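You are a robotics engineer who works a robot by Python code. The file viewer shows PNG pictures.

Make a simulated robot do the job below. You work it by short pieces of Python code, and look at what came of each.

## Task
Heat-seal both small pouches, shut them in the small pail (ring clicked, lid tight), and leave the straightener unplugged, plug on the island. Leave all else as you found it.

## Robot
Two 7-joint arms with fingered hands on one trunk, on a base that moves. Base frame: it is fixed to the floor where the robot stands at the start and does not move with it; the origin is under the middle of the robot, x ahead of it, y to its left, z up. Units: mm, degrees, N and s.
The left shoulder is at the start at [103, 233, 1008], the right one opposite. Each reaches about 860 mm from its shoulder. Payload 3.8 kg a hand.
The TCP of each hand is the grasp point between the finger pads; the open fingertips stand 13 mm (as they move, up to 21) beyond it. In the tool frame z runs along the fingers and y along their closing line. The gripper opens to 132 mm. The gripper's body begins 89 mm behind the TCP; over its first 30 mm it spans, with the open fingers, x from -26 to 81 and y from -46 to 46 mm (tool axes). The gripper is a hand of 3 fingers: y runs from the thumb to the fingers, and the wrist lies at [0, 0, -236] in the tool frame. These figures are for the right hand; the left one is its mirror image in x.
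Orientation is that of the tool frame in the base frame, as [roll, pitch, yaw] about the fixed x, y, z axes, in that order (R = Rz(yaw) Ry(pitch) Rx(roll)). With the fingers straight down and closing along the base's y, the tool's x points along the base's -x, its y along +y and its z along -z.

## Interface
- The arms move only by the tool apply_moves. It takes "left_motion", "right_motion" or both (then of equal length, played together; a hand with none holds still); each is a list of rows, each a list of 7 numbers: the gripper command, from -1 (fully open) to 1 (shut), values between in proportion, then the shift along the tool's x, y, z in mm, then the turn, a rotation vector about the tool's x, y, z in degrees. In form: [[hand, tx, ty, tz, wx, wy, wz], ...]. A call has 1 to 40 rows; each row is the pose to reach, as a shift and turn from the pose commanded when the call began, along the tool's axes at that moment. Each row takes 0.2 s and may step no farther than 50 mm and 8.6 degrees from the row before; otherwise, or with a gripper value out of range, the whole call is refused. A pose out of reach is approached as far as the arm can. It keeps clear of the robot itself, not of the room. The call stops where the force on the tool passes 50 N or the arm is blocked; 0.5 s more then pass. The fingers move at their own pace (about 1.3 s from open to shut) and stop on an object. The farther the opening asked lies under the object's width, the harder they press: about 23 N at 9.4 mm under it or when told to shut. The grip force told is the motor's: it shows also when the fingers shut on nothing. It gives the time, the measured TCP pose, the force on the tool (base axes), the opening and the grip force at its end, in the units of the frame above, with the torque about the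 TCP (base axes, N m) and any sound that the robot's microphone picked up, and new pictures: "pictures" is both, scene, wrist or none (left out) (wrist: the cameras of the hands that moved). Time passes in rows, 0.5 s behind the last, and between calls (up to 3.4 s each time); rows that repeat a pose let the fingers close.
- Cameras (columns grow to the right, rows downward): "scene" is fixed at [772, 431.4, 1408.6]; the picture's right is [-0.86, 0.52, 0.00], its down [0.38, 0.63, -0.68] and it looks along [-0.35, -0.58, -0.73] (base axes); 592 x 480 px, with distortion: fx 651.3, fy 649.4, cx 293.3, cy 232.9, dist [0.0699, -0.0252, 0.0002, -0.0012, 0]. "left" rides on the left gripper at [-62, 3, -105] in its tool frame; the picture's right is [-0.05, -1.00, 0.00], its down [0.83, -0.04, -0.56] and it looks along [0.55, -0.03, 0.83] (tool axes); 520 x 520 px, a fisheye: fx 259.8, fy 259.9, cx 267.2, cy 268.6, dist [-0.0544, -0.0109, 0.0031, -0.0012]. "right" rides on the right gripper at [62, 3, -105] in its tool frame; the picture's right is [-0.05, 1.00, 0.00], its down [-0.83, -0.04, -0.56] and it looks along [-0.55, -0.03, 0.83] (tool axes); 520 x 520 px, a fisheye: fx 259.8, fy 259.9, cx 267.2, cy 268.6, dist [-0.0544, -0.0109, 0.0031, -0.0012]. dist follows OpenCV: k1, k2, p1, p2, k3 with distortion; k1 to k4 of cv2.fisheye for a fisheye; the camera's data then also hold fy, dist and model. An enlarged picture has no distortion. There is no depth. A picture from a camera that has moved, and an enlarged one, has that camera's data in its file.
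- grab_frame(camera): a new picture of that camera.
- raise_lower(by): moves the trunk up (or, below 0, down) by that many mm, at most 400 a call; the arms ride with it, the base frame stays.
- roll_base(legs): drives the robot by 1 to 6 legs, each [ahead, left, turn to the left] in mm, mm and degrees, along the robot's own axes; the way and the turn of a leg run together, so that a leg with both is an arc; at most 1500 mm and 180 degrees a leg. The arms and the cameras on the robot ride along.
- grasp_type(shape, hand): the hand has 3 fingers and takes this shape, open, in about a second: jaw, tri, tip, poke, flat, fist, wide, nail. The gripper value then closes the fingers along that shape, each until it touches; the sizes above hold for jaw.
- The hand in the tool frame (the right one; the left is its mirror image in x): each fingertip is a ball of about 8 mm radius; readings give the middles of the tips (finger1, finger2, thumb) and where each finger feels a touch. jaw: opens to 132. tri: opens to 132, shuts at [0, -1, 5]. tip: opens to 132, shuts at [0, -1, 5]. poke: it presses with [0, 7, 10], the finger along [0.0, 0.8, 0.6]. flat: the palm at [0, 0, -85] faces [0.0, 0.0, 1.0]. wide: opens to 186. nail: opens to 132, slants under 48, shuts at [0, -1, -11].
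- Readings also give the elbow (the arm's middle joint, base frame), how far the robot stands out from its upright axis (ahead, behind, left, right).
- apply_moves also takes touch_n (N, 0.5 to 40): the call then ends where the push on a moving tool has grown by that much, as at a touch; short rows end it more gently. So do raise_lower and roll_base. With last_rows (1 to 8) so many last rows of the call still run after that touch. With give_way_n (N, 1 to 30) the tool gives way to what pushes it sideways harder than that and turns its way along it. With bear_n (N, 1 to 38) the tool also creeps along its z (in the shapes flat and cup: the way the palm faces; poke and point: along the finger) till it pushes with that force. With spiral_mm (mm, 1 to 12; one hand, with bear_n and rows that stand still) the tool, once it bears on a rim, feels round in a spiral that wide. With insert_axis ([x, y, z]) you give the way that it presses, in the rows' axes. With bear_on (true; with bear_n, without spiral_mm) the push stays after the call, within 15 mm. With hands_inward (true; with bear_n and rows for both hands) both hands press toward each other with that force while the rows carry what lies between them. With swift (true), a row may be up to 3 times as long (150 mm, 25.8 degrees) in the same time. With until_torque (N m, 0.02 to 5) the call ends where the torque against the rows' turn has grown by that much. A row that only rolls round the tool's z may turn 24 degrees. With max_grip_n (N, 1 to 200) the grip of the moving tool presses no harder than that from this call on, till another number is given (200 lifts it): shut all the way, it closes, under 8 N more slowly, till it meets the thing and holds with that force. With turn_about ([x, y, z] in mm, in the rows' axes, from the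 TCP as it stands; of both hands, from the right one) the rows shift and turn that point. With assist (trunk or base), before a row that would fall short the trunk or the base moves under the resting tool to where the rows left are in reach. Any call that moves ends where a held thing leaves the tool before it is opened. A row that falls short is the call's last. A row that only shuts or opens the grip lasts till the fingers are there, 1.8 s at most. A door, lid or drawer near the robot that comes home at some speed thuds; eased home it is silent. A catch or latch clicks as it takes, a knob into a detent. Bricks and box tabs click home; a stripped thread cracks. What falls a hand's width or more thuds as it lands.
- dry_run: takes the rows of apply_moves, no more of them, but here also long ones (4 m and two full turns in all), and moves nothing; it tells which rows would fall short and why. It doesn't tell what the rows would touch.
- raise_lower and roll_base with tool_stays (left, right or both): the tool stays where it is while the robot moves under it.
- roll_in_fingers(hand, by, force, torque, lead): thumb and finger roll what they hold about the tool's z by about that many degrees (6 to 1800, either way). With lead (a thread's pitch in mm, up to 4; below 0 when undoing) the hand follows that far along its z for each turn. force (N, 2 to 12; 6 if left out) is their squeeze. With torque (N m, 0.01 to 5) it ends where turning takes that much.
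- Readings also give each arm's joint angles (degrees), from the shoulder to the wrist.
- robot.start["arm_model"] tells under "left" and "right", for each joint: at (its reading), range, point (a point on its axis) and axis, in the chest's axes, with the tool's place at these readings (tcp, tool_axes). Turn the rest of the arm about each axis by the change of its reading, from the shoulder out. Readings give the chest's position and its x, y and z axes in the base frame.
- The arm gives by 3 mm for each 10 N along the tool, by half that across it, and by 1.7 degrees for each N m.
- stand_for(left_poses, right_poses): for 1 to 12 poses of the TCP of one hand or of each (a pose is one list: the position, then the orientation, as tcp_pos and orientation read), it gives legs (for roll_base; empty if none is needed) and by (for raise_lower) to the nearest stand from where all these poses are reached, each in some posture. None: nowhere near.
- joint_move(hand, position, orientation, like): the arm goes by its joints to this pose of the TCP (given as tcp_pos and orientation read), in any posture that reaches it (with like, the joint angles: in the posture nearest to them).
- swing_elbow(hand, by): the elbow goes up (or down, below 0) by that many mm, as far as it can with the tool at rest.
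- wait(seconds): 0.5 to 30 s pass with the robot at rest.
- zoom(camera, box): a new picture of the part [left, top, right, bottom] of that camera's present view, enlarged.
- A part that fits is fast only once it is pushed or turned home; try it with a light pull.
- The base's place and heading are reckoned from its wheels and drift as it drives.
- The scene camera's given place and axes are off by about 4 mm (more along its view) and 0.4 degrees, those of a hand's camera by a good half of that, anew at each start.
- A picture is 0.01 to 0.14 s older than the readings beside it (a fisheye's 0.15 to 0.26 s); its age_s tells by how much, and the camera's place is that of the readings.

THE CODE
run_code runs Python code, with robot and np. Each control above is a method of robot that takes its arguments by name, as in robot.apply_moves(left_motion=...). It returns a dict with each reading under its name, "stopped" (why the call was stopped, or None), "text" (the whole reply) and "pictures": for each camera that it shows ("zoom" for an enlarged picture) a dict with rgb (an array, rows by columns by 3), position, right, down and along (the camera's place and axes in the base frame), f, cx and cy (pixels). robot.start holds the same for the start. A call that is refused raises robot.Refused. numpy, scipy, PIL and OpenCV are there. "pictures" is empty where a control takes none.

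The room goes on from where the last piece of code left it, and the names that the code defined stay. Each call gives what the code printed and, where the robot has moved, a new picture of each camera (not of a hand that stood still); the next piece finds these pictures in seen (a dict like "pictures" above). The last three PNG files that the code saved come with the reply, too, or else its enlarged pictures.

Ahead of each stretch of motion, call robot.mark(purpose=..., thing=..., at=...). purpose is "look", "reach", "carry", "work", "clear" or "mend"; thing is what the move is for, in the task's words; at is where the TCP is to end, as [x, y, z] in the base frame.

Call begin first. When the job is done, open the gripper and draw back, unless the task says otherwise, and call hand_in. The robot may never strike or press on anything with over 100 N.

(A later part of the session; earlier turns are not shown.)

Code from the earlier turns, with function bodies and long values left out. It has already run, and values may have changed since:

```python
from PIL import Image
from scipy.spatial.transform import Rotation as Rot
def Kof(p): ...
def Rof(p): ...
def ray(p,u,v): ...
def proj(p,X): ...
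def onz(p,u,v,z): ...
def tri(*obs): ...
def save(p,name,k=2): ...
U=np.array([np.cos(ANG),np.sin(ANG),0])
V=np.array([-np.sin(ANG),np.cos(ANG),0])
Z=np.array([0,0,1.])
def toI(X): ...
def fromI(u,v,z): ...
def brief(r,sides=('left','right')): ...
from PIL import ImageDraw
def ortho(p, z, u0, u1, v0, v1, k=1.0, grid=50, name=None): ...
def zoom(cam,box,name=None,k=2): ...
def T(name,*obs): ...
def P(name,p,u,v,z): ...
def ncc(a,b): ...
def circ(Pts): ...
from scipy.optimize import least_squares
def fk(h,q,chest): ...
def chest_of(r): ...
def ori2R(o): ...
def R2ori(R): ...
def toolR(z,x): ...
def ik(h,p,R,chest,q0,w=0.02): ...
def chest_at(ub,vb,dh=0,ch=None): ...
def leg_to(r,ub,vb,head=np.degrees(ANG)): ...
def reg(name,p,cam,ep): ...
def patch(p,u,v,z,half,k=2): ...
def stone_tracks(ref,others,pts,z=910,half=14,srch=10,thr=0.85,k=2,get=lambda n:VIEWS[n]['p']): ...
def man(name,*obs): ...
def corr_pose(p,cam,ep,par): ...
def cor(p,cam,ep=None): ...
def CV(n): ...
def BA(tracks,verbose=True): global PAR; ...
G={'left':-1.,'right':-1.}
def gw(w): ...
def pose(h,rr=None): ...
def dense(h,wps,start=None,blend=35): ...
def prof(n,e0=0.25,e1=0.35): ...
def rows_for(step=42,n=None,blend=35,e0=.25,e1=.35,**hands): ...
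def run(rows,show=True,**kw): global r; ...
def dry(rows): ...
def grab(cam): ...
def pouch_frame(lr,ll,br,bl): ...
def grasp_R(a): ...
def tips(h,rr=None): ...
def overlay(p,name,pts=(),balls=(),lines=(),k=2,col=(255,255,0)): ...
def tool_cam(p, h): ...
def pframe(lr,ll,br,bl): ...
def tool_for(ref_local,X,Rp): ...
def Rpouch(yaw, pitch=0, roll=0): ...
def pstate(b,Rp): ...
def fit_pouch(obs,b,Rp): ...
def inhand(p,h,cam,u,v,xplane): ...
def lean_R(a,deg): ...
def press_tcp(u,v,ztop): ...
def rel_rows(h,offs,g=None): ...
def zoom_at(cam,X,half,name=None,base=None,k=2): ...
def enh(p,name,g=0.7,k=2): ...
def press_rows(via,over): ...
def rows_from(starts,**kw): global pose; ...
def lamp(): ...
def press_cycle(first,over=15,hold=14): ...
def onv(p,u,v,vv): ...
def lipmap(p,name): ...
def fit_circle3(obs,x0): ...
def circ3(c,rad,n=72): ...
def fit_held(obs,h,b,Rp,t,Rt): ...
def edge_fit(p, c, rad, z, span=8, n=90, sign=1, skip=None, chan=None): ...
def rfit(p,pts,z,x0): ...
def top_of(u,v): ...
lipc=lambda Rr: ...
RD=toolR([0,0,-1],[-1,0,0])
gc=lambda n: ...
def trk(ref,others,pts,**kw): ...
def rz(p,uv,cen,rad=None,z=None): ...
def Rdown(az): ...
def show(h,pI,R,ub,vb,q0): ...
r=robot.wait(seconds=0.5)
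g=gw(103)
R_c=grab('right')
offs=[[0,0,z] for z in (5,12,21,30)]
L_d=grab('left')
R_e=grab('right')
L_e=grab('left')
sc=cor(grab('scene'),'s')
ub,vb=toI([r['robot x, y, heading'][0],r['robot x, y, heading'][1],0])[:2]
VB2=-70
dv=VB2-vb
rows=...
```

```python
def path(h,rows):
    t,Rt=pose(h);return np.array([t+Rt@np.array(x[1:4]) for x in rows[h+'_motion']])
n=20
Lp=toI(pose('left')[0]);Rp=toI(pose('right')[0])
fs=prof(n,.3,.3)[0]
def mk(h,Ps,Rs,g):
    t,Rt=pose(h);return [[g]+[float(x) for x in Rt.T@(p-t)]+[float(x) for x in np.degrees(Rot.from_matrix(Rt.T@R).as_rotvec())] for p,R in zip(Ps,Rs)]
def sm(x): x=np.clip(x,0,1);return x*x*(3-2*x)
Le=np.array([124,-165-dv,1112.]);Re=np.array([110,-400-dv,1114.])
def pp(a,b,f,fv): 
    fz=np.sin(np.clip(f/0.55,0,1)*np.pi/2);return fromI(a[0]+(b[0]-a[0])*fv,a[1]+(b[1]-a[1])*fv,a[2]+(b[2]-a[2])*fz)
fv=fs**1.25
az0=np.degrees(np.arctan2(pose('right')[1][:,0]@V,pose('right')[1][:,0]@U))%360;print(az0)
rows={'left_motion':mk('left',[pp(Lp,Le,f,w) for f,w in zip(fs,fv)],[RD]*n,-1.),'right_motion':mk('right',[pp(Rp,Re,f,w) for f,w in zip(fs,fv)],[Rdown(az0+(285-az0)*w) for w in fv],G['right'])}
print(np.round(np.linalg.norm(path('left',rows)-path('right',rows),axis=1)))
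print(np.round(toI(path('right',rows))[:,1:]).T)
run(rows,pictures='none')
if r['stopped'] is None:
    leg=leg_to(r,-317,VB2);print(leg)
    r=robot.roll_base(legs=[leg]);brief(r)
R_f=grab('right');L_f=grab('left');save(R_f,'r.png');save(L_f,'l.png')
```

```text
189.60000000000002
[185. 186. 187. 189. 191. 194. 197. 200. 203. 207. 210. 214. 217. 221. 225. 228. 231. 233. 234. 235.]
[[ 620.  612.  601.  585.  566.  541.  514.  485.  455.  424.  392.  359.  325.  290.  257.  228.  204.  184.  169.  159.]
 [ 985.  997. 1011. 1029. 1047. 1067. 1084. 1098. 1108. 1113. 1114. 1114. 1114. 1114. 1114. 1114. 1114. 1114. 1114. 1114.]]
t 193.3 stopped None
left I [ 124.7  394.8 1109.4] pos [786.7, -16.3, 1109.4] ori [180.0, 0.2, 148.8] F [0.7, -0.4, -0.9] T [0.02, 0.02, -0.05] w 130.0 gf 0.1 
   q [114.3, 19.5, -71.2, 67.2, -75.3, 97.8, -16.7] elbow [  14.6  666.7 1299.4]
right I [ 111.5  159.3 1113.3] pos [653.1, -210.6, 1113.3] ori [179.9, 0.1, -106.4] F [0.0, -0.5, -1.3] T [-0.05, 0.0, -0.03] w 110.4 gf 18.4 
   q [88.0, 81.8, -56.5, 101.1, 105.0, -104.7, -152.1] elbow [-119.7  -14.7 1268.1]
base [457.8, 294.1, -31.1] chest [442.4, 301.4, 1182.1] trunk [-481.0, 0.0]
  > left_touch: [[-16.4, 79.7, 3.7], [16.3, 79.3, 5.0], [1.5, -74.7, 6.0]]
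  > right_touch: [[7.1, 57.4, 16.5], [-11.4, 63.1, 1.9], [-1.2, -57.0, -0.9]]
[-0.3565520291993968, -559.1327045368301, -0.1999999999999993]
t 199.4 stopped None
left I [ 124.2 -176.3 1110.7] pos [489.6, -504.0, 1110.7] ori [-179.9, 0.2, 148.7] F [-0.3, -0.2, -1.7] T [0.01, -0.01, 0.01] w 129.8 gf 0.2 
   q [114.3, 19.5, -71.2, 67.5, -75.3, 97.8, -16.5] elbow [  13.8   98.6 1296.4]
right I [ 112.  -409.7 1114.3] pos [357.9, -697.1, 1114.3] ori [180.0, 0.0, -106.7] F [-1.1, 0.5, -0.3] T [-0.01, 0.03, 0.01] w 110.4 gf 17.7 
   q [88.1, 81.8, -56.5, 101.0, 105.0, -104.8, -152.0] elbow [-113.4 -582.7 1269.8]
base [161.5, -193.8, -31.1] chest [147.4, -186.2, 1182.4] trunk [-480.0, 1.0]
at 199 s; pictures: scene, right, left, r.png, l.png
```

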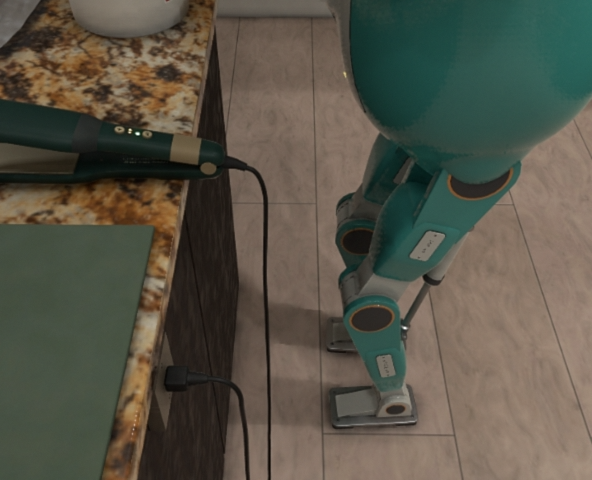

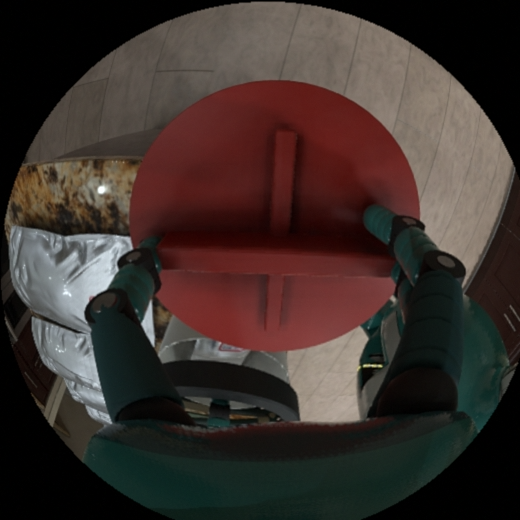

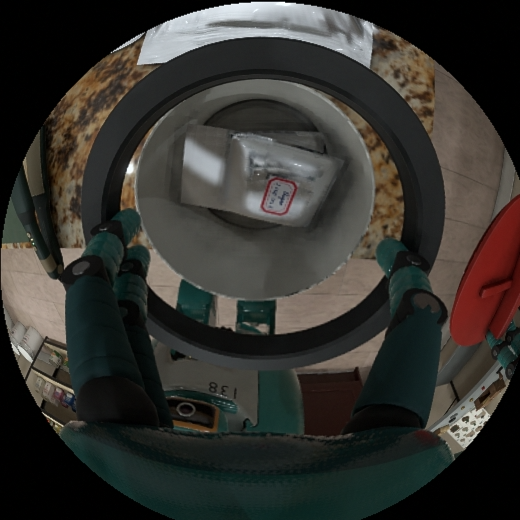

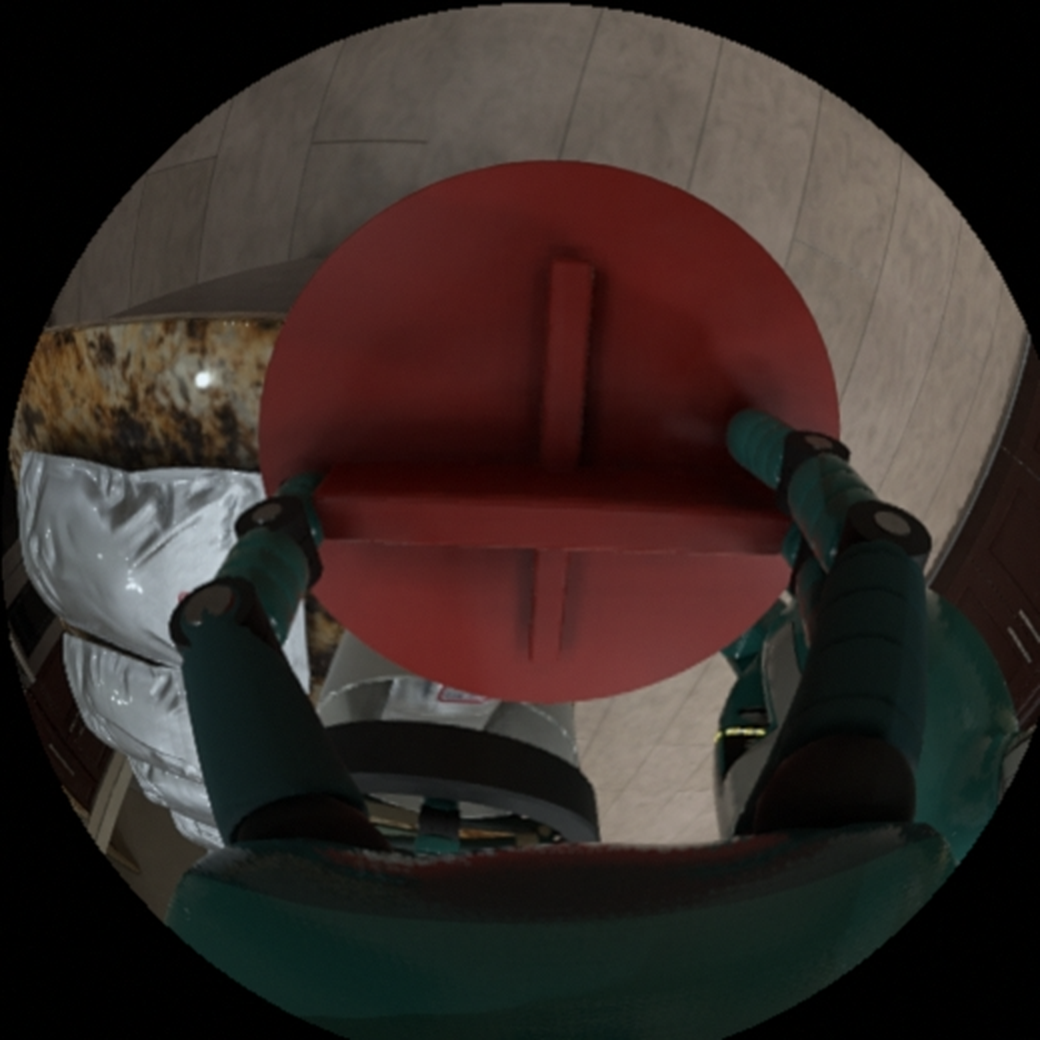

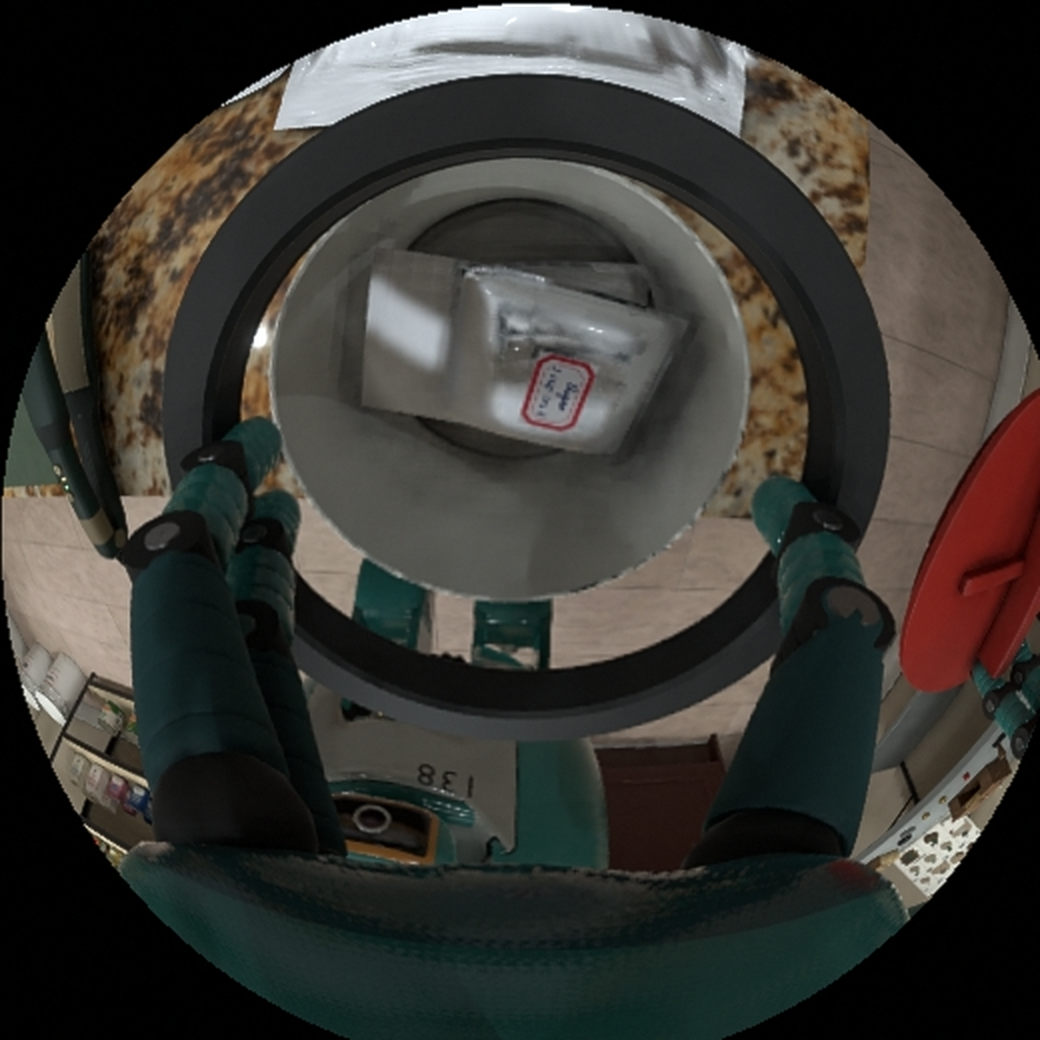

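```python
from scipy.ndimage import map_coordinates, gaussian_filter
def cpts(x,rad,ang):
    c=fromI(*x[:3]);Rn=Rot.from_rotvec(np.radians(x[3])*U+np.radians(x[4])*V).as_matrix()
    return np.array([c+Rn@(U*np.cos(a)+V*np.sin(a))*rd for a,rd in zip(ang,np.broadcast_to(rad,len(ang)))])
def find_edge(p,x,rad,angs,sign,span=5,chan=None,sig=0.6,thr=2.0):
    g=p['rgb'].astype(float); g=(g.mean(2) if chan is None else g@np.array(chan)); g=gaussian_filter(g,sig)
    out=[];ds=np.arange(-span,span+.01,0.1)
    for a in np.radians(angs):
        q=proj(p,cpts(x,rad+ds,np.full(len(ds),a)))
        if q.min()<1 or q.max()>g.shape[0]-2: continue
        val=map_coordinates(g,[q[:,1],q[:,0]],order=3,prefilter=False)
        d=np.gradient(val)/np.linalg.norm(np.gradient(q,axis=0),axis=1)
        d=np.abs(d) if sign==0 else d*sign
        i=np.argmax(d)
        if 0<i<len(ds)-1 and d[i]>thr: out.append(q[i])
    return np.array(out)
def fit_pose(p,q,x0,rad,free=(0,1,2,3,4)):
    rays=[ray(p,*e) for e in q];o=np.array([a for a,b in rays]);d=np.array([b for a,b in rays]);x0=np.array(list(x0)+[rad],float);free=list(free)
    def f(y):
        x=x0.copy();x[free]=y;c=fromI(*x[:3]);n=Rot.from_rotvec(np.radians(x[3])*U+np.radians(x[4])*V).as_matrix()@Z
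        X=o+d*(((c-o)@n)/(d@n))[:,None];return np.linalg.norm(X-c,axis=1)-x[5]
    s=least_squares(f,x0[free],loss='cauchy',f_scale=0.4);x=x0.copy();x[free]=s.x
    return x,np.median(np.abs(s.fun)),len(q)
def showfit(p,name,items,k=2,gam=0.6):
    im=Image.fromarray(np.clip((p['rgb']/255.)**gam*255,0,255).astype('uint8'));im=im.resize((im.width*k,im.height*k),Image.LANCZOS);d=ImageDraw.Draw(im)
    for x,q in items:
        if x is not None:
            c=(proj(p,cpts(x,x[5],np.linspace(0,6.284,120)))+.5)*k
            for a in c: d.point(tuple(a),fill=(255,255,0)); d.point((a[0]+1,a[1]),fill=(255,255,0))
        if q is not None:
            for e in (q+.5)*k: d.ellipse([e[0]-1,e[1]-1,e[0]+1,e[1]+1],fill=(255,0,0))
    im.save(name)
np.set_printoptions(precision=1,suppress=True)
lc=cor(L_f,'l')
man=np.array([(273,380),(305,268),(380,190),(650,195),(725,285),(751,380),(725,490),(650,570),(520,601),(400,578),(310,492)])/2-.25
for z in (1044,1048,1052): print('rim',fit_pose(lc,man,[124,-165,z,0,0],87,free=(0,1,5)))
bot=np.array([(410,247),(450,213),(520,198),(590,215),(633,255),(650,300),(560,452),(510,458),(450,443),(420,420)])/2-.25
for z in (914,918,922):print('bottom',fit_pose(lc,bot,[124,-165,z,0,0],75,free=(0,1,5)))
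# ring on the mat (level, known z) gives its radius for this camera
ld=cor(L_d,'l');tI=toI(pose('left')[0])
A=np.arange(0,360,3.)
q0=find_edge(ld,[139,808.5,946,0,0],95.5,A,0,span=3);x0,e,n=fit_pose(ld,q0,[139,808.5,946,0,0],95.5,free=(0,1,5));print('ring on mat',x0,e,n,fit_pose(ld,q0,x0[:5],x0[5]))
q1=find_edge(lc,[tI[0],tI[1],tI[2]+2,0,0],x0[5],A,0,span=4);x1,e,n=fit_pose(lc,q1,[tI[0],tI[1],tI[2]+2,0,0],x0[5]);print('ring now',x1,e,n,'tcp',tI)
showfit(ld,'z1.png',[(x0,q0)]);showfit(lc,'z2.png',[(x1,q1),(fit_pose(lc,man,[124,-165,1048,0,0],87,free=(0,1,5))[0],man)])
```

```text
rim (array([ 125.3, -170.7, 1044. ,    0. ,    0. ,   88.9]), np.float64(0.8920497153412157), 11)
rim (array([ 126.7, -170.8, 1048. ,    0. ,    0. ,   86.8]), np.float64(0.8693126599410022), 11)
rim (array([ 129.2, -170.3, 1052. ,    0. ,    0. ,   83.8]), np.float64(0.39645401260145263), 11)
bottom (array([ 127.1, -169.6,  914. ,    0. ,    0. ,   82. ]), np.float64(0.1534199352017751), 10)
bottom (array([ 127.9, -169.7,  918. ,    0. ,    0. ,   81. ]), np.float64(0.15380320997087438), 10)
bottom (array([ 128.7, -169.8,  922. ,    0. ,    0. ,   79.9]), np.float64(0.1542175113700779), 10)
ring on mat [139.7 809.9 946.    0.    0.   97.2] 0.44273044048865273 80 (array([140.7, 807.8, 945.4,   1.1,   0.8,  97.2]), np.float64(0.2810691661655724), 80)
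ring now [ 126.1 -176.4 1111.8    0.5    1.1   97.2] 0.2602008672138112 87 tcp [ 124.2 -176.3 1110.7]
at 199 s; pictures: z1.png, z2.png
```

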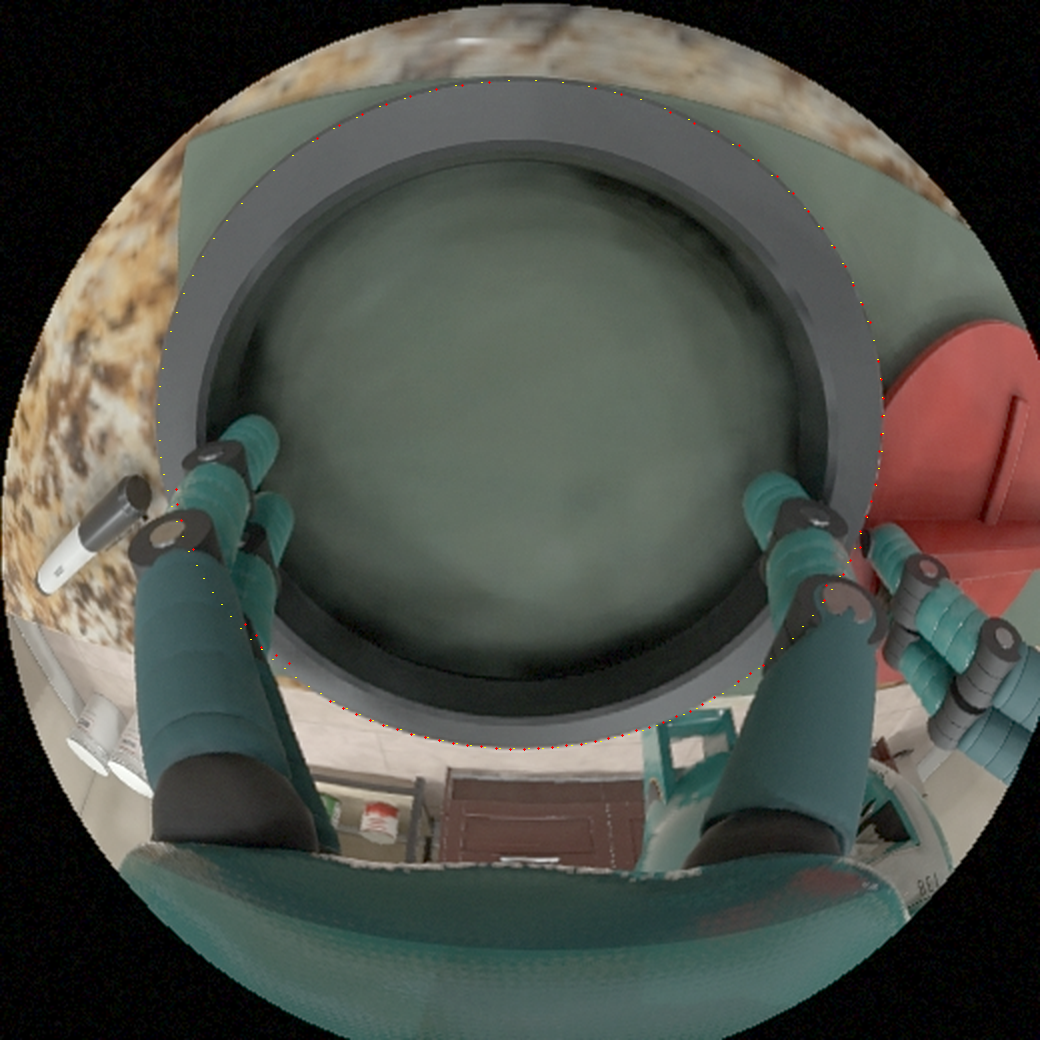

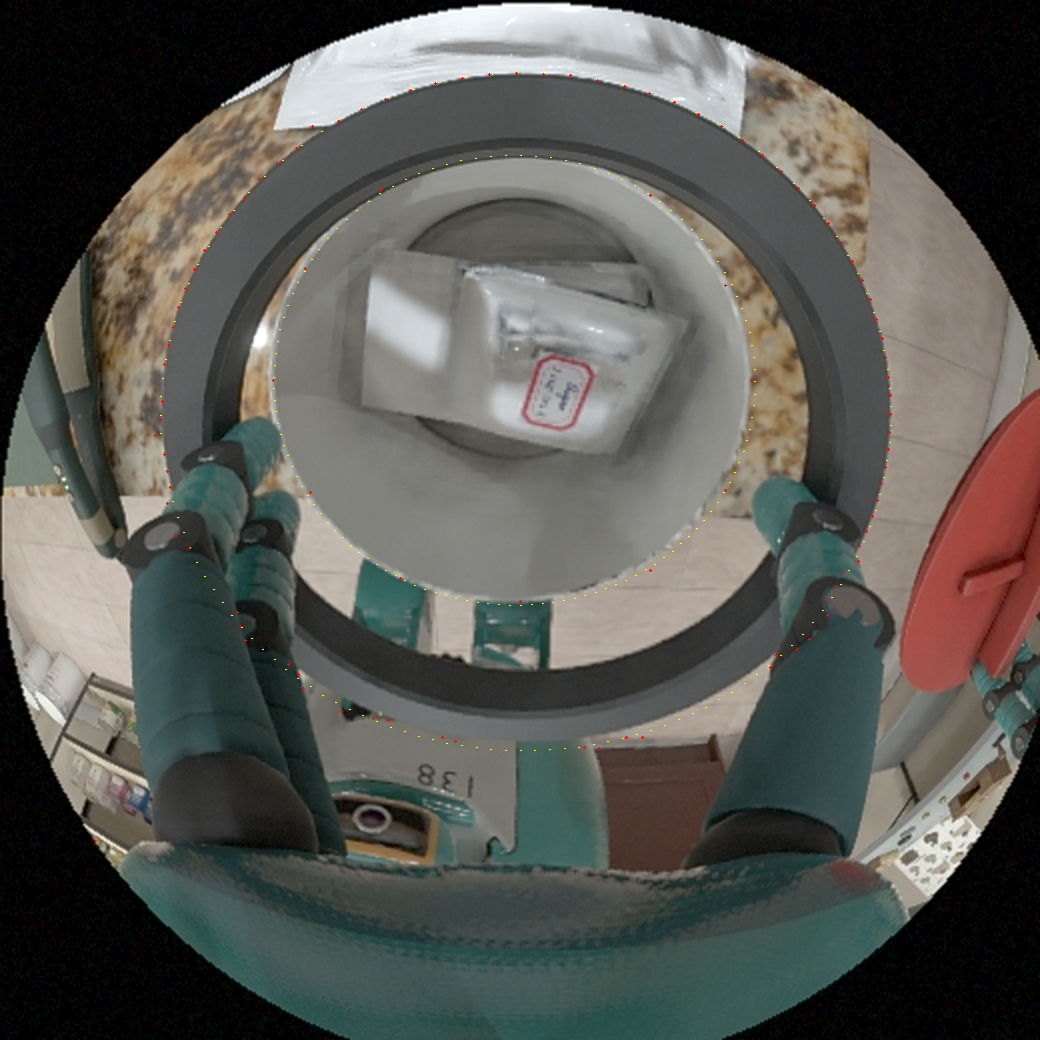

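```python
A2=np.r_[np.arange(-80,81,2.),np.arange(135,226,2.)]
qo=find_edge(lc,[128,-176.4,1110,0,-1.5],97.2,A2,+1,span=3);xo,e,n=fit_pose(lc,qo,[128,-176.4,1110,0,-1.5],97.2);print('outer',xo,e,n)
qo=find_edge(lc,xo[:5],97.2,A2,+1,span=1.5);xo,e,n=fit_pose(lc,qo,xo[:5],97.2);print('outer',xo,e,n)
# reference: ring just lifted (level)
le=cor(L_e,'l');te=np.array([139.4,808.8,973.6])
qe=find_edge(le,[139.4,810,975.5,0,0],97.2,A2,0,span=3);xe,e,n=fit_pose(le,qe,[139.4,810,975.5,0,0],97.2);print('lifted outer',xe,e,n)
qb=find_edge(le,[139.4,810,960,0,0],78,A2,-1,span=4);xb,e,n=fit_pose(le,qb,[139.4,810,960,0,0],78);print('lifted bore',xb,e,n)
qb2=find_edge(lc,[128,-176.4,1096,0,-1.5],78,A2,-1,span=3);xb2,e,n=fit_pose(lc,qb2,[128,-176.4,1096,0,-1.5],78);print('bore',xb2,e,n)
Ar=np.r_[np.arange(25,95,2.),np.arange(115,335,2.)]
qr_=find_edge(lc,[127,-170,1048,0,0],86.5,Ar,0,span=2.5)
for rad in (85,86,87,88):
    xr,e,n=fit_pose(lc,qr_,[127,-170,1048,0,0],rad,free=(0,1,2));print('rim',xr,e,n)
print(fit_pose(lc,qr_,[127,-170,1048,0,0],86.5))
showfit(lc,'z2.png',[(xo,qo),(xb2,qb2),(xr,qr_)])
zz=zoom('right',(150,320,320,440),None);Image.fromarray(np.clip((zz['rgb']/255.)**0.55*255,0,255).astype('uint8')).resize((1040,1040),Image.LANCZOS).save('z1.png')
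```

```text
outer [ 124.1 -175.5 1110.    -0.5   -3.2   97.2] 0.06663324492685518 70
outer [ 124.  -175.6 1110.    -0.4   -3.2   97.2] 0.050915741208001464 79
lifted outer [140.4 811.5 974.5   1.2  -0.3  97.2] 0.07205589488011555 94
lifted bore [140.9 811.5 959.3   2.   -2.   78. ] 0.07168405455406912 89
bore [ 125.5 -175.8 1095.9   -0.2   -3.2   78. ] 0.09335092818744783 123
rim [ 128.4 -169.5 1050.1    0.     0.    85. ] 0.5423733884782465 124
rim [ 127.7 -169.5 1048.1    0.     0.    86. ] 0.5478298451773043 124
rim [ 127.1 -169.4 1046.2    0.     0.    87. ] 0.5531318449610154 124
rim [ 126.4 -169.3 1044.3    0.     0.    88. ] 0.558595552100897 124
(array([ 129.2, -168.8, 1046.5,   -1. ,    1.9,   86.5]), np.float64(0.3670485423785834), 124)
at 199 s; pictures: z2.png, z1.png
```

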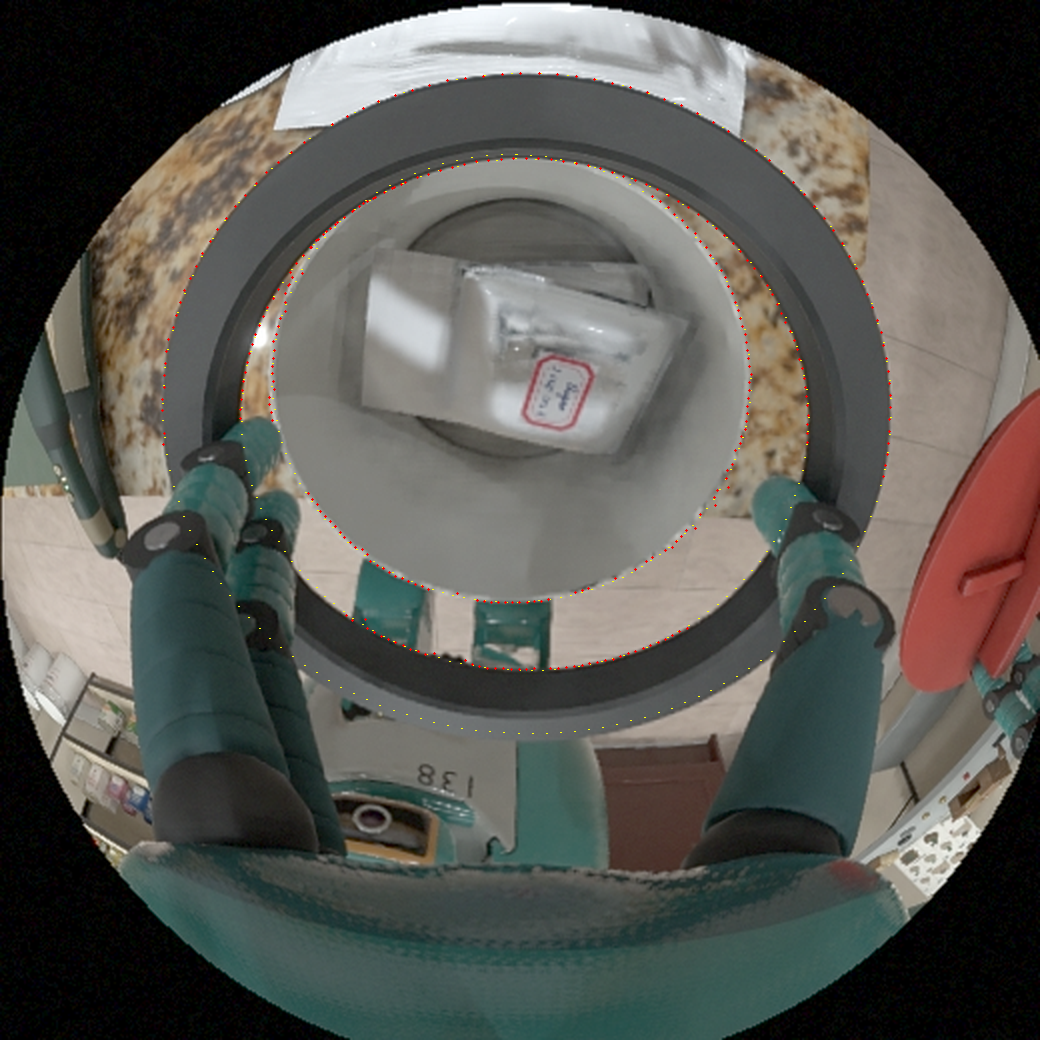

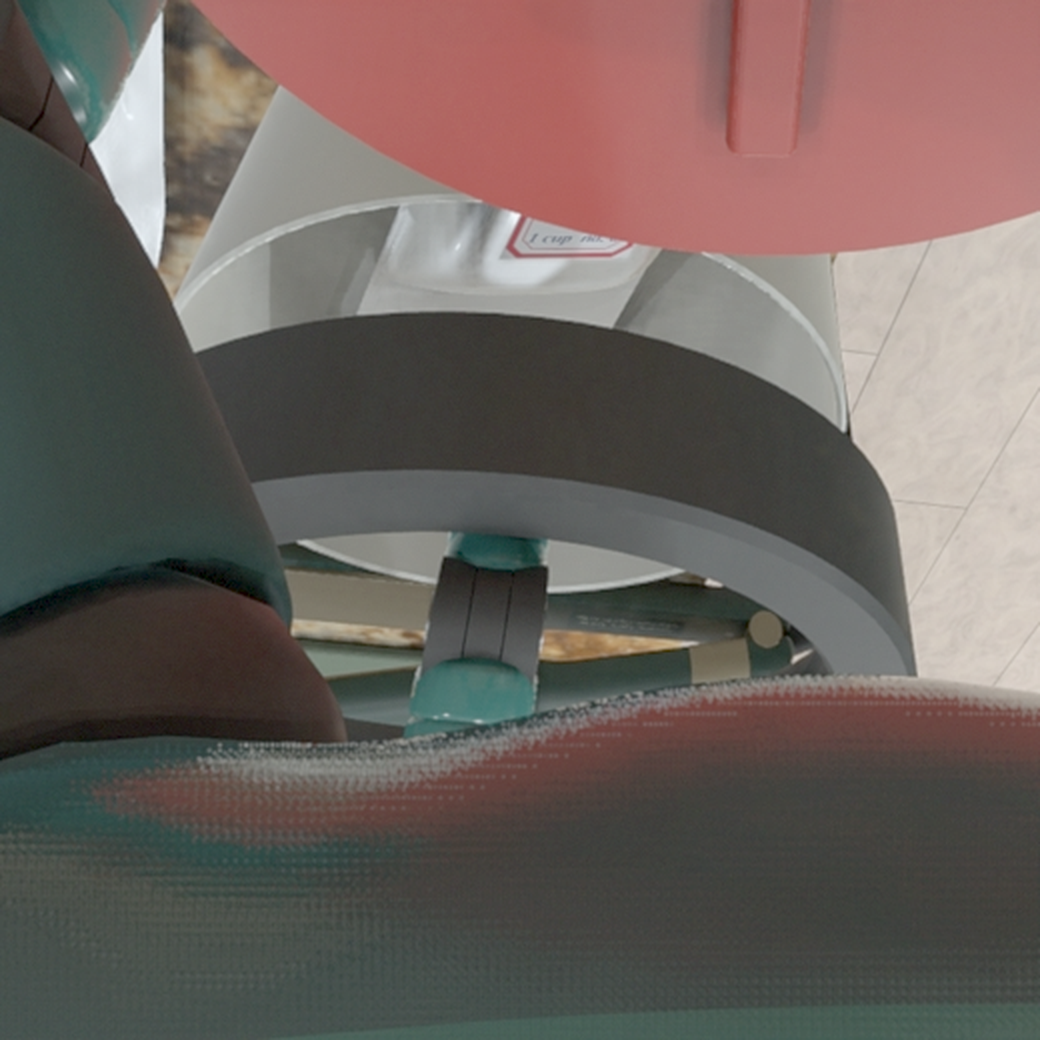

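```python
t,Rt=pose('left');tI=toI(t);tgt=np.array([tI[0]+2.0,tI[1]+6.3])
Rlev=Rot.from_rotvec(np.radians(1.5)*V).as_matrix()@Rt
robot.mark(purpose='carry',thing='ring',at=[float(x) for x in fromI(tgt[0],tgt[1],1064)])
zs=[1100,1090,1085,1080,1075,1070,1065,1060,1055]
Ps=[fromI(*(tI[:2]+(tgt-tI[:2])*min(1,(i+1)/2)),z) for i,z in enumerate(zs)]
rows={'left_motion':mk('left',Ps,[Rlev]*len(zs),-1.)}
run(rows,touch_n=4,pictures='none')
L_g=grab('left');save(L_g,'l.png')
zz=zoom('right',(150,320,320,440),None);Image.fromarray(np.clip((zz['rgb']/255.)**0.55*255,0,255).astype('uint8')).resize((1040,1040),Image.LANCZOS).save('z1.png')
```

```text
t 202.3 stopped stopped in row 9 (left hand): the force on the tool changed by as much as was asked; the commanded pose now lies on the row's line, as far along as the tool got
left I [ 126.  -169.2 1059.5] pos [494.8, -498.9, 1059.5] ori [179.8, -1.2, 148.8] F [0.4, 1.7, 2.9] T [-0.01, -0.22, 0.03] w 125.4 gf 0.0 
   q [109.4, 19.9, -73.4, 70.8, -77.5, 94.3, -15.7] elbow [  22.5  107.5 1271. ]
base [161.6, -193.8, -31.1] chest [147.0, -186.2, 1181.9] trunk [-481.0, 1.0]
  > left_touch: [[-16.1, 75.7, 5.0], [15.3, 76.0, 3.4], [-0.9, -78.5, 3.2]]
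  > right_touch: [[7.1, 58.2, 16.4], [-11.5, 62.8, 1.8], [-1.5, -57.7, 0.0]]
at 203 s; pictures: scene, left, l.png, z1.png
```

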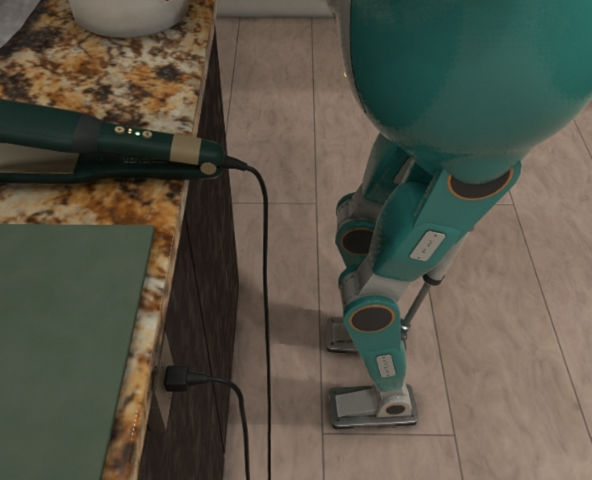

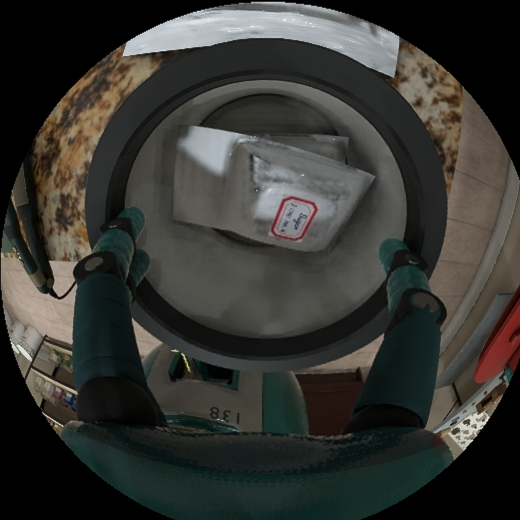

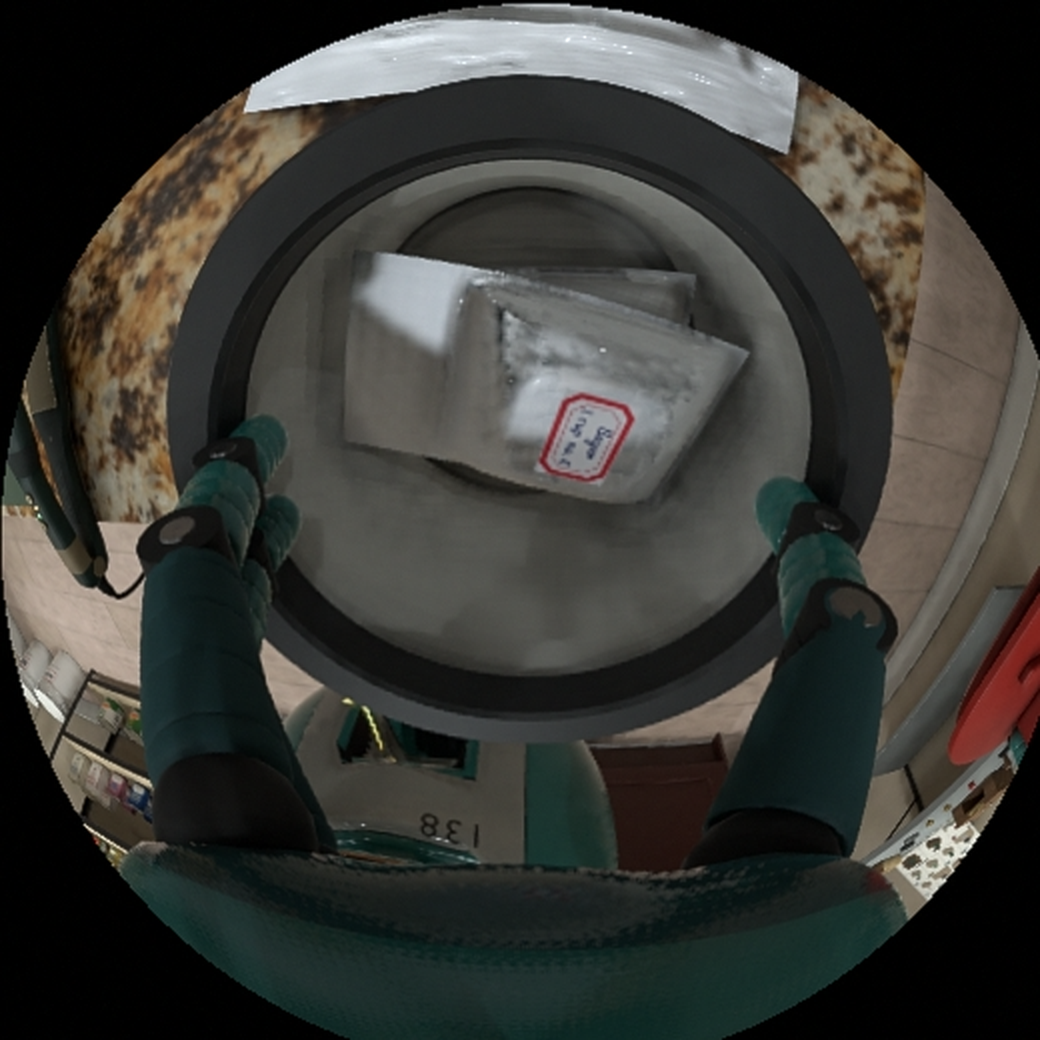

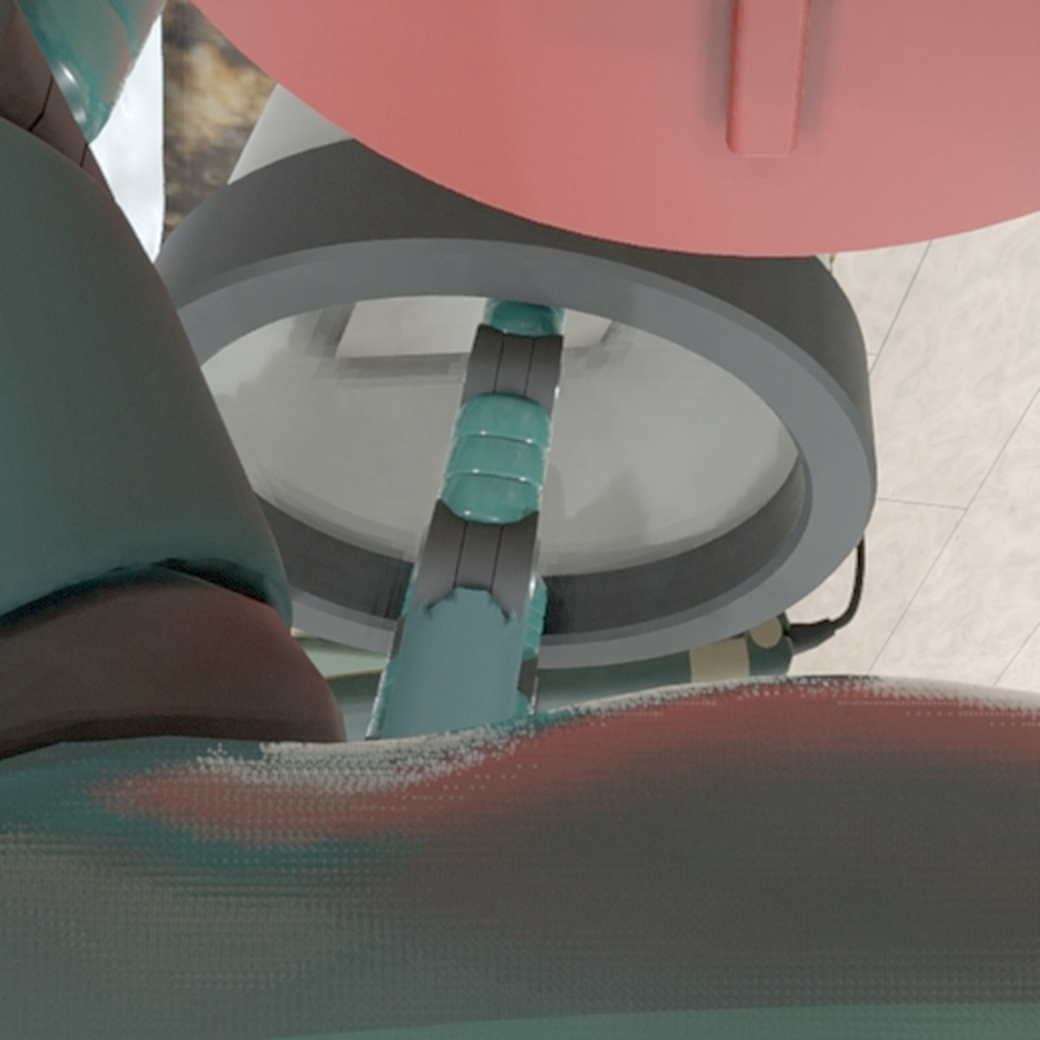

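```python
robot.mark(purpose='work',thing='ring',at=[float(x) for x in fromI(126,-169,1052)])
rows=rel_rows('left',[[0,0,-z] for z in (2.5,5,7,9,11,11,11)])
run(rows,touch_n=32,pictures='none')
print(r['text'][:900])
L_h=grab('left');save(L_h,'l.png')
zz2=zoom('right',(150,320,320,440),None);Image.fromarray(np.clip((zz2['rgb']/255.)**0.55*255,0,255).astype('uint8')).resize((1040,1040),Image.LANCZOS).save('z1.png')
```

```text
t 204.9 stopped None
left I [ 126.3 -171.6 1059.2] pos [493.8, -501.1, 1059.2] ori [-179.5, -1.4, 148.8] F [-1.6, -1.3, 20.4] T [0.09, 0.09, 0.08] w 129.7 gf 0.1 
   q [109.1, 19.6, -73.2, 70.3, -77.4, 93.7, -16.1] elbow [  23.   104.5 1268.4]
base [161.5, -193.8, -31.1] chest [146.1, -186.5, 1182.7] trunk [-481.0, 1.0]
  > left_mean force: [-1.29, -1.13, 20.89]
  > left_touch: [[-15.4, 81.0, 3.5], [15.9, 81.0, 12.1], [-0.3, -74.8, 5.8]]
  > right_mean force: [0.18, 0.07, -0.91]
  > right_touch: [[6.7, 58.8, 16.2], [-11.1, 63.1, 2.2], [-1.7, -56.7, -1.0]]
  > heard: snap
time_s: 204.9
left_tcp_pos: [493.8, -501.1, 1059.2]
left_orientation: [-179.5, -1.4, 148.8]
left_contact_force: [-1.6, -1.3, 20.4]
left_mean force: [-1.29, -1.13, 20.89]
left_torque: [0.09, 0.09, 0.08]
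left_width: 129.7
left_finger_force: 0.1
left_shape: jaw
left_fingertips: [[-11.4, 72.8, 6.3], [11.7, 72.8, 7.6], [0.5, -65.8, 5.7]]
left_touch: [[-15.4, 81.0, 3.5], [15.9, 81.0, 12.1], [-0.3, -74.8, 5.8]]
left_joint angles: [109.1, 19.6, -73.2, 70.3, -77.4, 93.7, -16.1]
left_elbow: [549.0, -211.5, 1268.4]
right_tcp_pos: [355.9, -697.2, 1114.8]
right_orientation: [180.0, 0.0, -106.7]
right_contact_force: [0.6, -0.2, -0.1]
right_mean force: [0.18, 0.07, -0.91]
right_torque: [-0.03, 0.0, -0.03]
right_width: 110.4
right_finger_force: 18.0
right_shape: jaw
right_fingertips: [[11.2, 53.1, 7.4], [-13.2, 68.2, 5.0], [-0.8, -62.8, 4.2]]
right_touch: [[6.7, 58.8, 16.2], [-11.1, 63.1, 2.2], [-1.7, -
at 205 s; pictures: scene, left, l.png, z1.png
```

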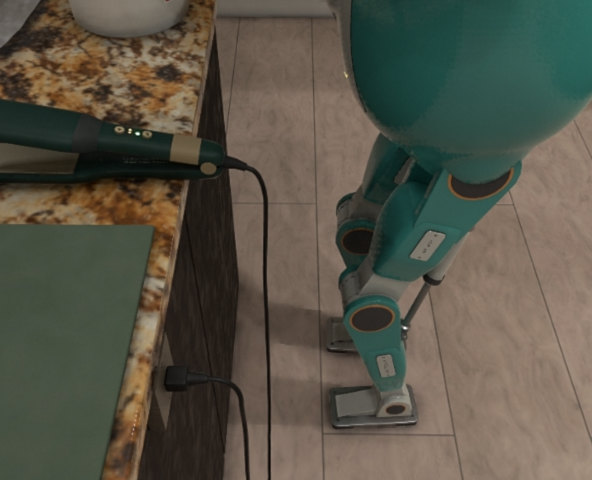

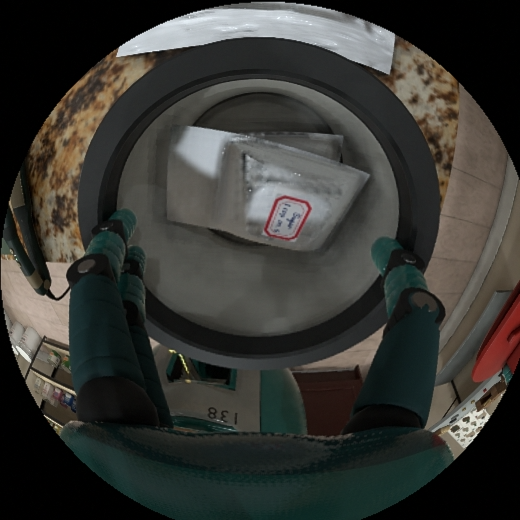

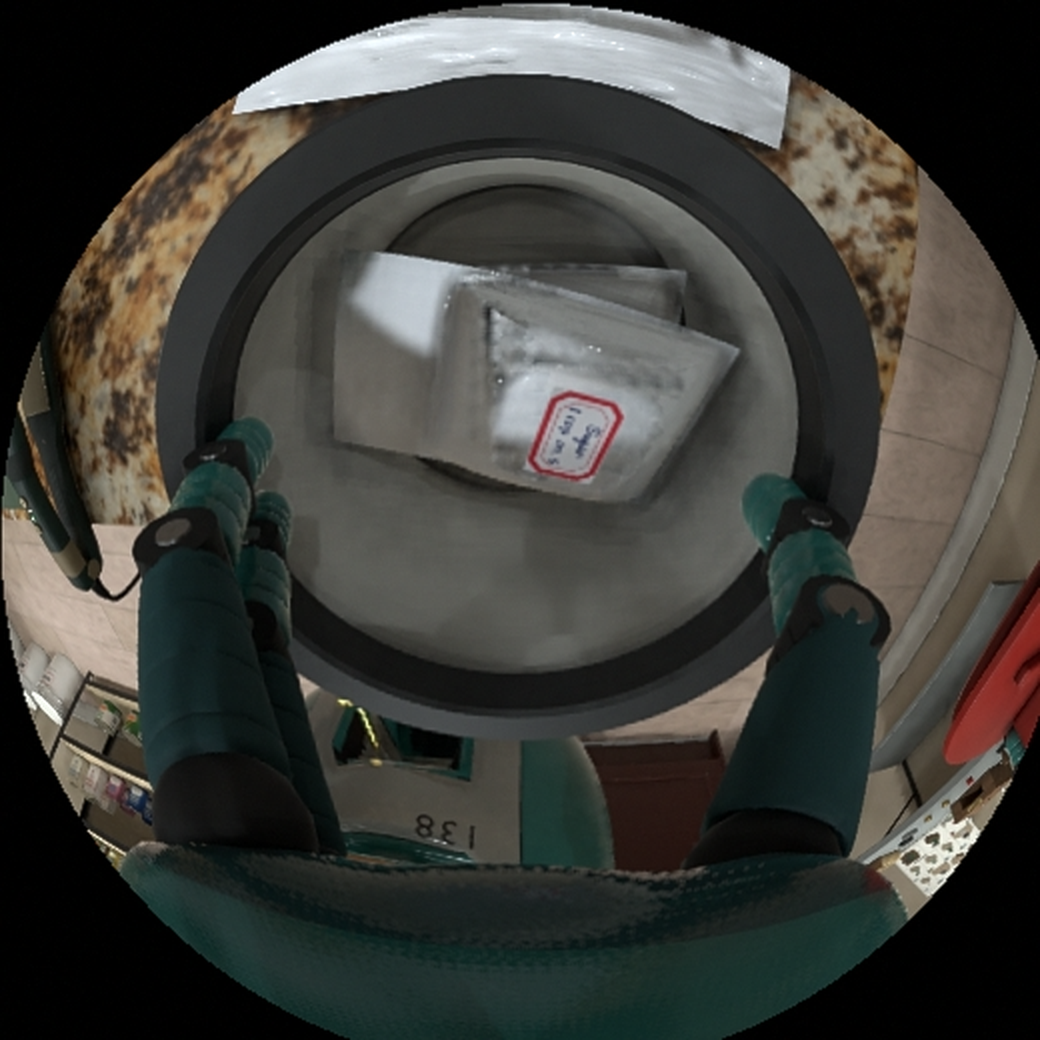

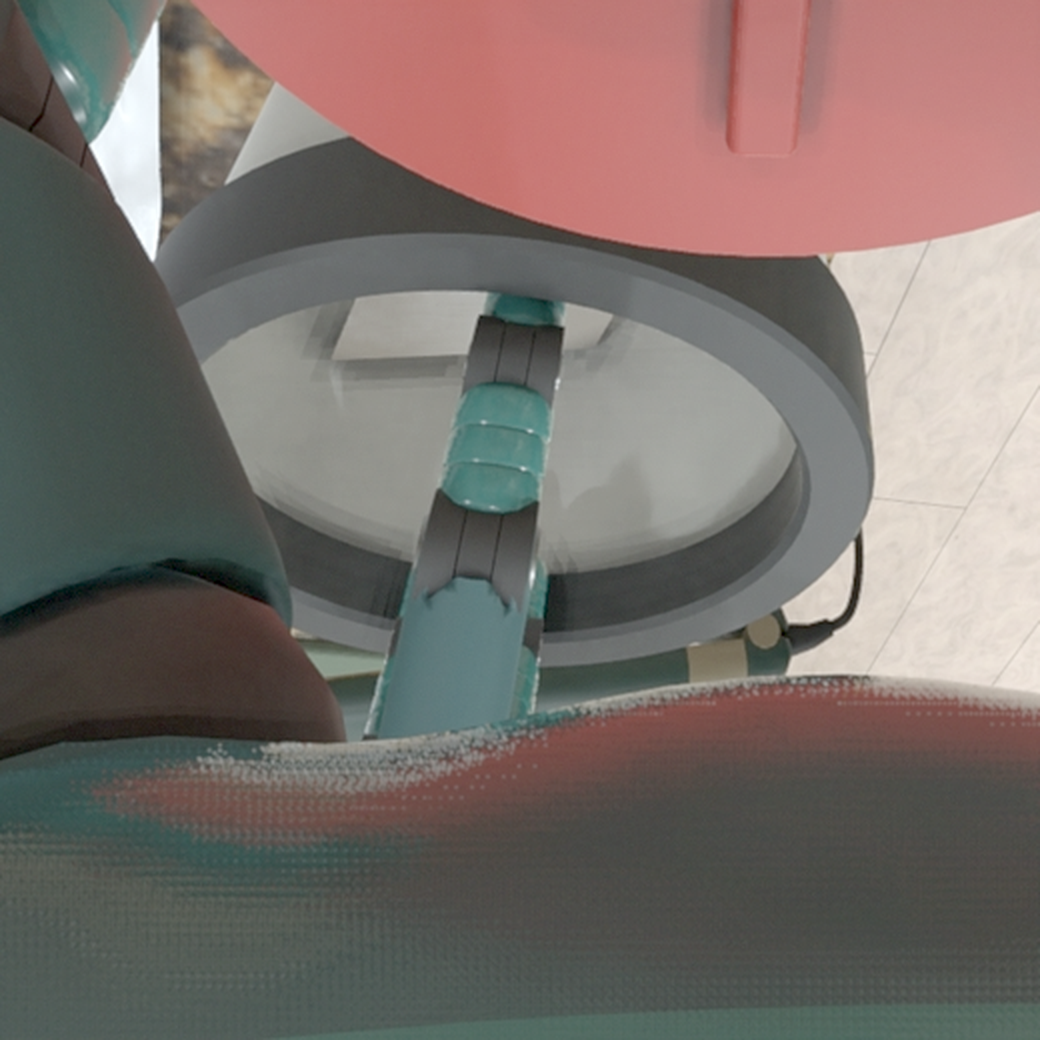

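```python
for nm,pic in (('before',L_g),('after',L_h)):
    c=cor(pic,'l');q=find_edge(c,[127,-169.5,1045,0,0],78,A2,-1,span=3);x,e,n=fit_pose(c,q,[127,-169.5,1045,0,0],78);print(nm,'bore',x,round(e,2),n)
    q=find_edge(c,[127,-169.5,1060,0,0],97.2,np.r_[np.arange(-95,96,2.),np.arange(135,226,2.)],0,span=2.5);x,e,n=fit_pose(c,q,[127,-169.5,1060,0,0],97.2);print(nm,'outer',x,round(e,2),n)
q=find_edge(ld,[139,809.5,946,0,0],97.2,np.r_[np.arange(-95,96,2.),np.arange(135,226,2.)],0,span=2);print('mat',fit_pose(ld,q,[139,809.5,946,0,0],97.2))
rows=rel_rows('left',[[0,0,z] for z in (5,9,11,12.5,12.5,12.5)])
run(rows,pictures='none')
L_i=grab('left')
c=cor(L_i,'l');q=find_edge(c,[127,-169.5,1045,0,0],78,A2,-1,span=3);x,e,n=fit_pose(c,q,[127,-169.5,1045,0,0],78);print('pull bore',x,round(e,2),n)
```

```text
before bore [ 128.  -169.6 1046.3   -0.1    0.1   78. ] 0.05 127
before outer [ 127.5 -169.8 1061.    -0.     0.6   97.2] 0.14 101
after bore [ 127.  -170.1 1044.     0.1   -0.2   78. ] 0.05 127
after outer [ 126.6 -170.4 1058.6    0.3    0.5   97.2] 0.15 134
mat (array([140.6, 809.3, 946.4,   0.8,   0.2,  97.2]), np.float64(0.16266436621157965), 110)
t 206.6 stopped None
left I [ 125.3 -169.5 1061.1] pos [494.1, -498.8, 1061.1] ori [179.8, -1.6, 148.6] F [1.5, 0.5, -3.7] T [0.32, 0.05, -0.07] w 129.6 gf 0.1 
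   q [109.5, 19.7, -73.2, 70.2, -77.1, 94.6, -16.2] elbow [  20.9  106.2 1271.6]
base [161.5, -193.8, -31.1] chest [147.3, -185.9, 1182.6] trunk [-481.0, 1.0]
  > left_mean force: [0.28, 0.35, -4.81]
  > left_touch: [[-15.7, 79.5, 3.8], [15.8, 79.3, 4.5], [-0.3, -76.6, 6.5]]
  > right_mean force: [0.12, 0.2, -1.1]
  > right_touch: [[7.5, 58.6, 16.4], [-10.9, 62.6, 2.4], [-1.3, -56.8, -0.8]]
pull bore [ 128.4 -169.  1047.7    0.1   -1.7   78. ] 0.05 126
at 207 s; pictures: scene
```

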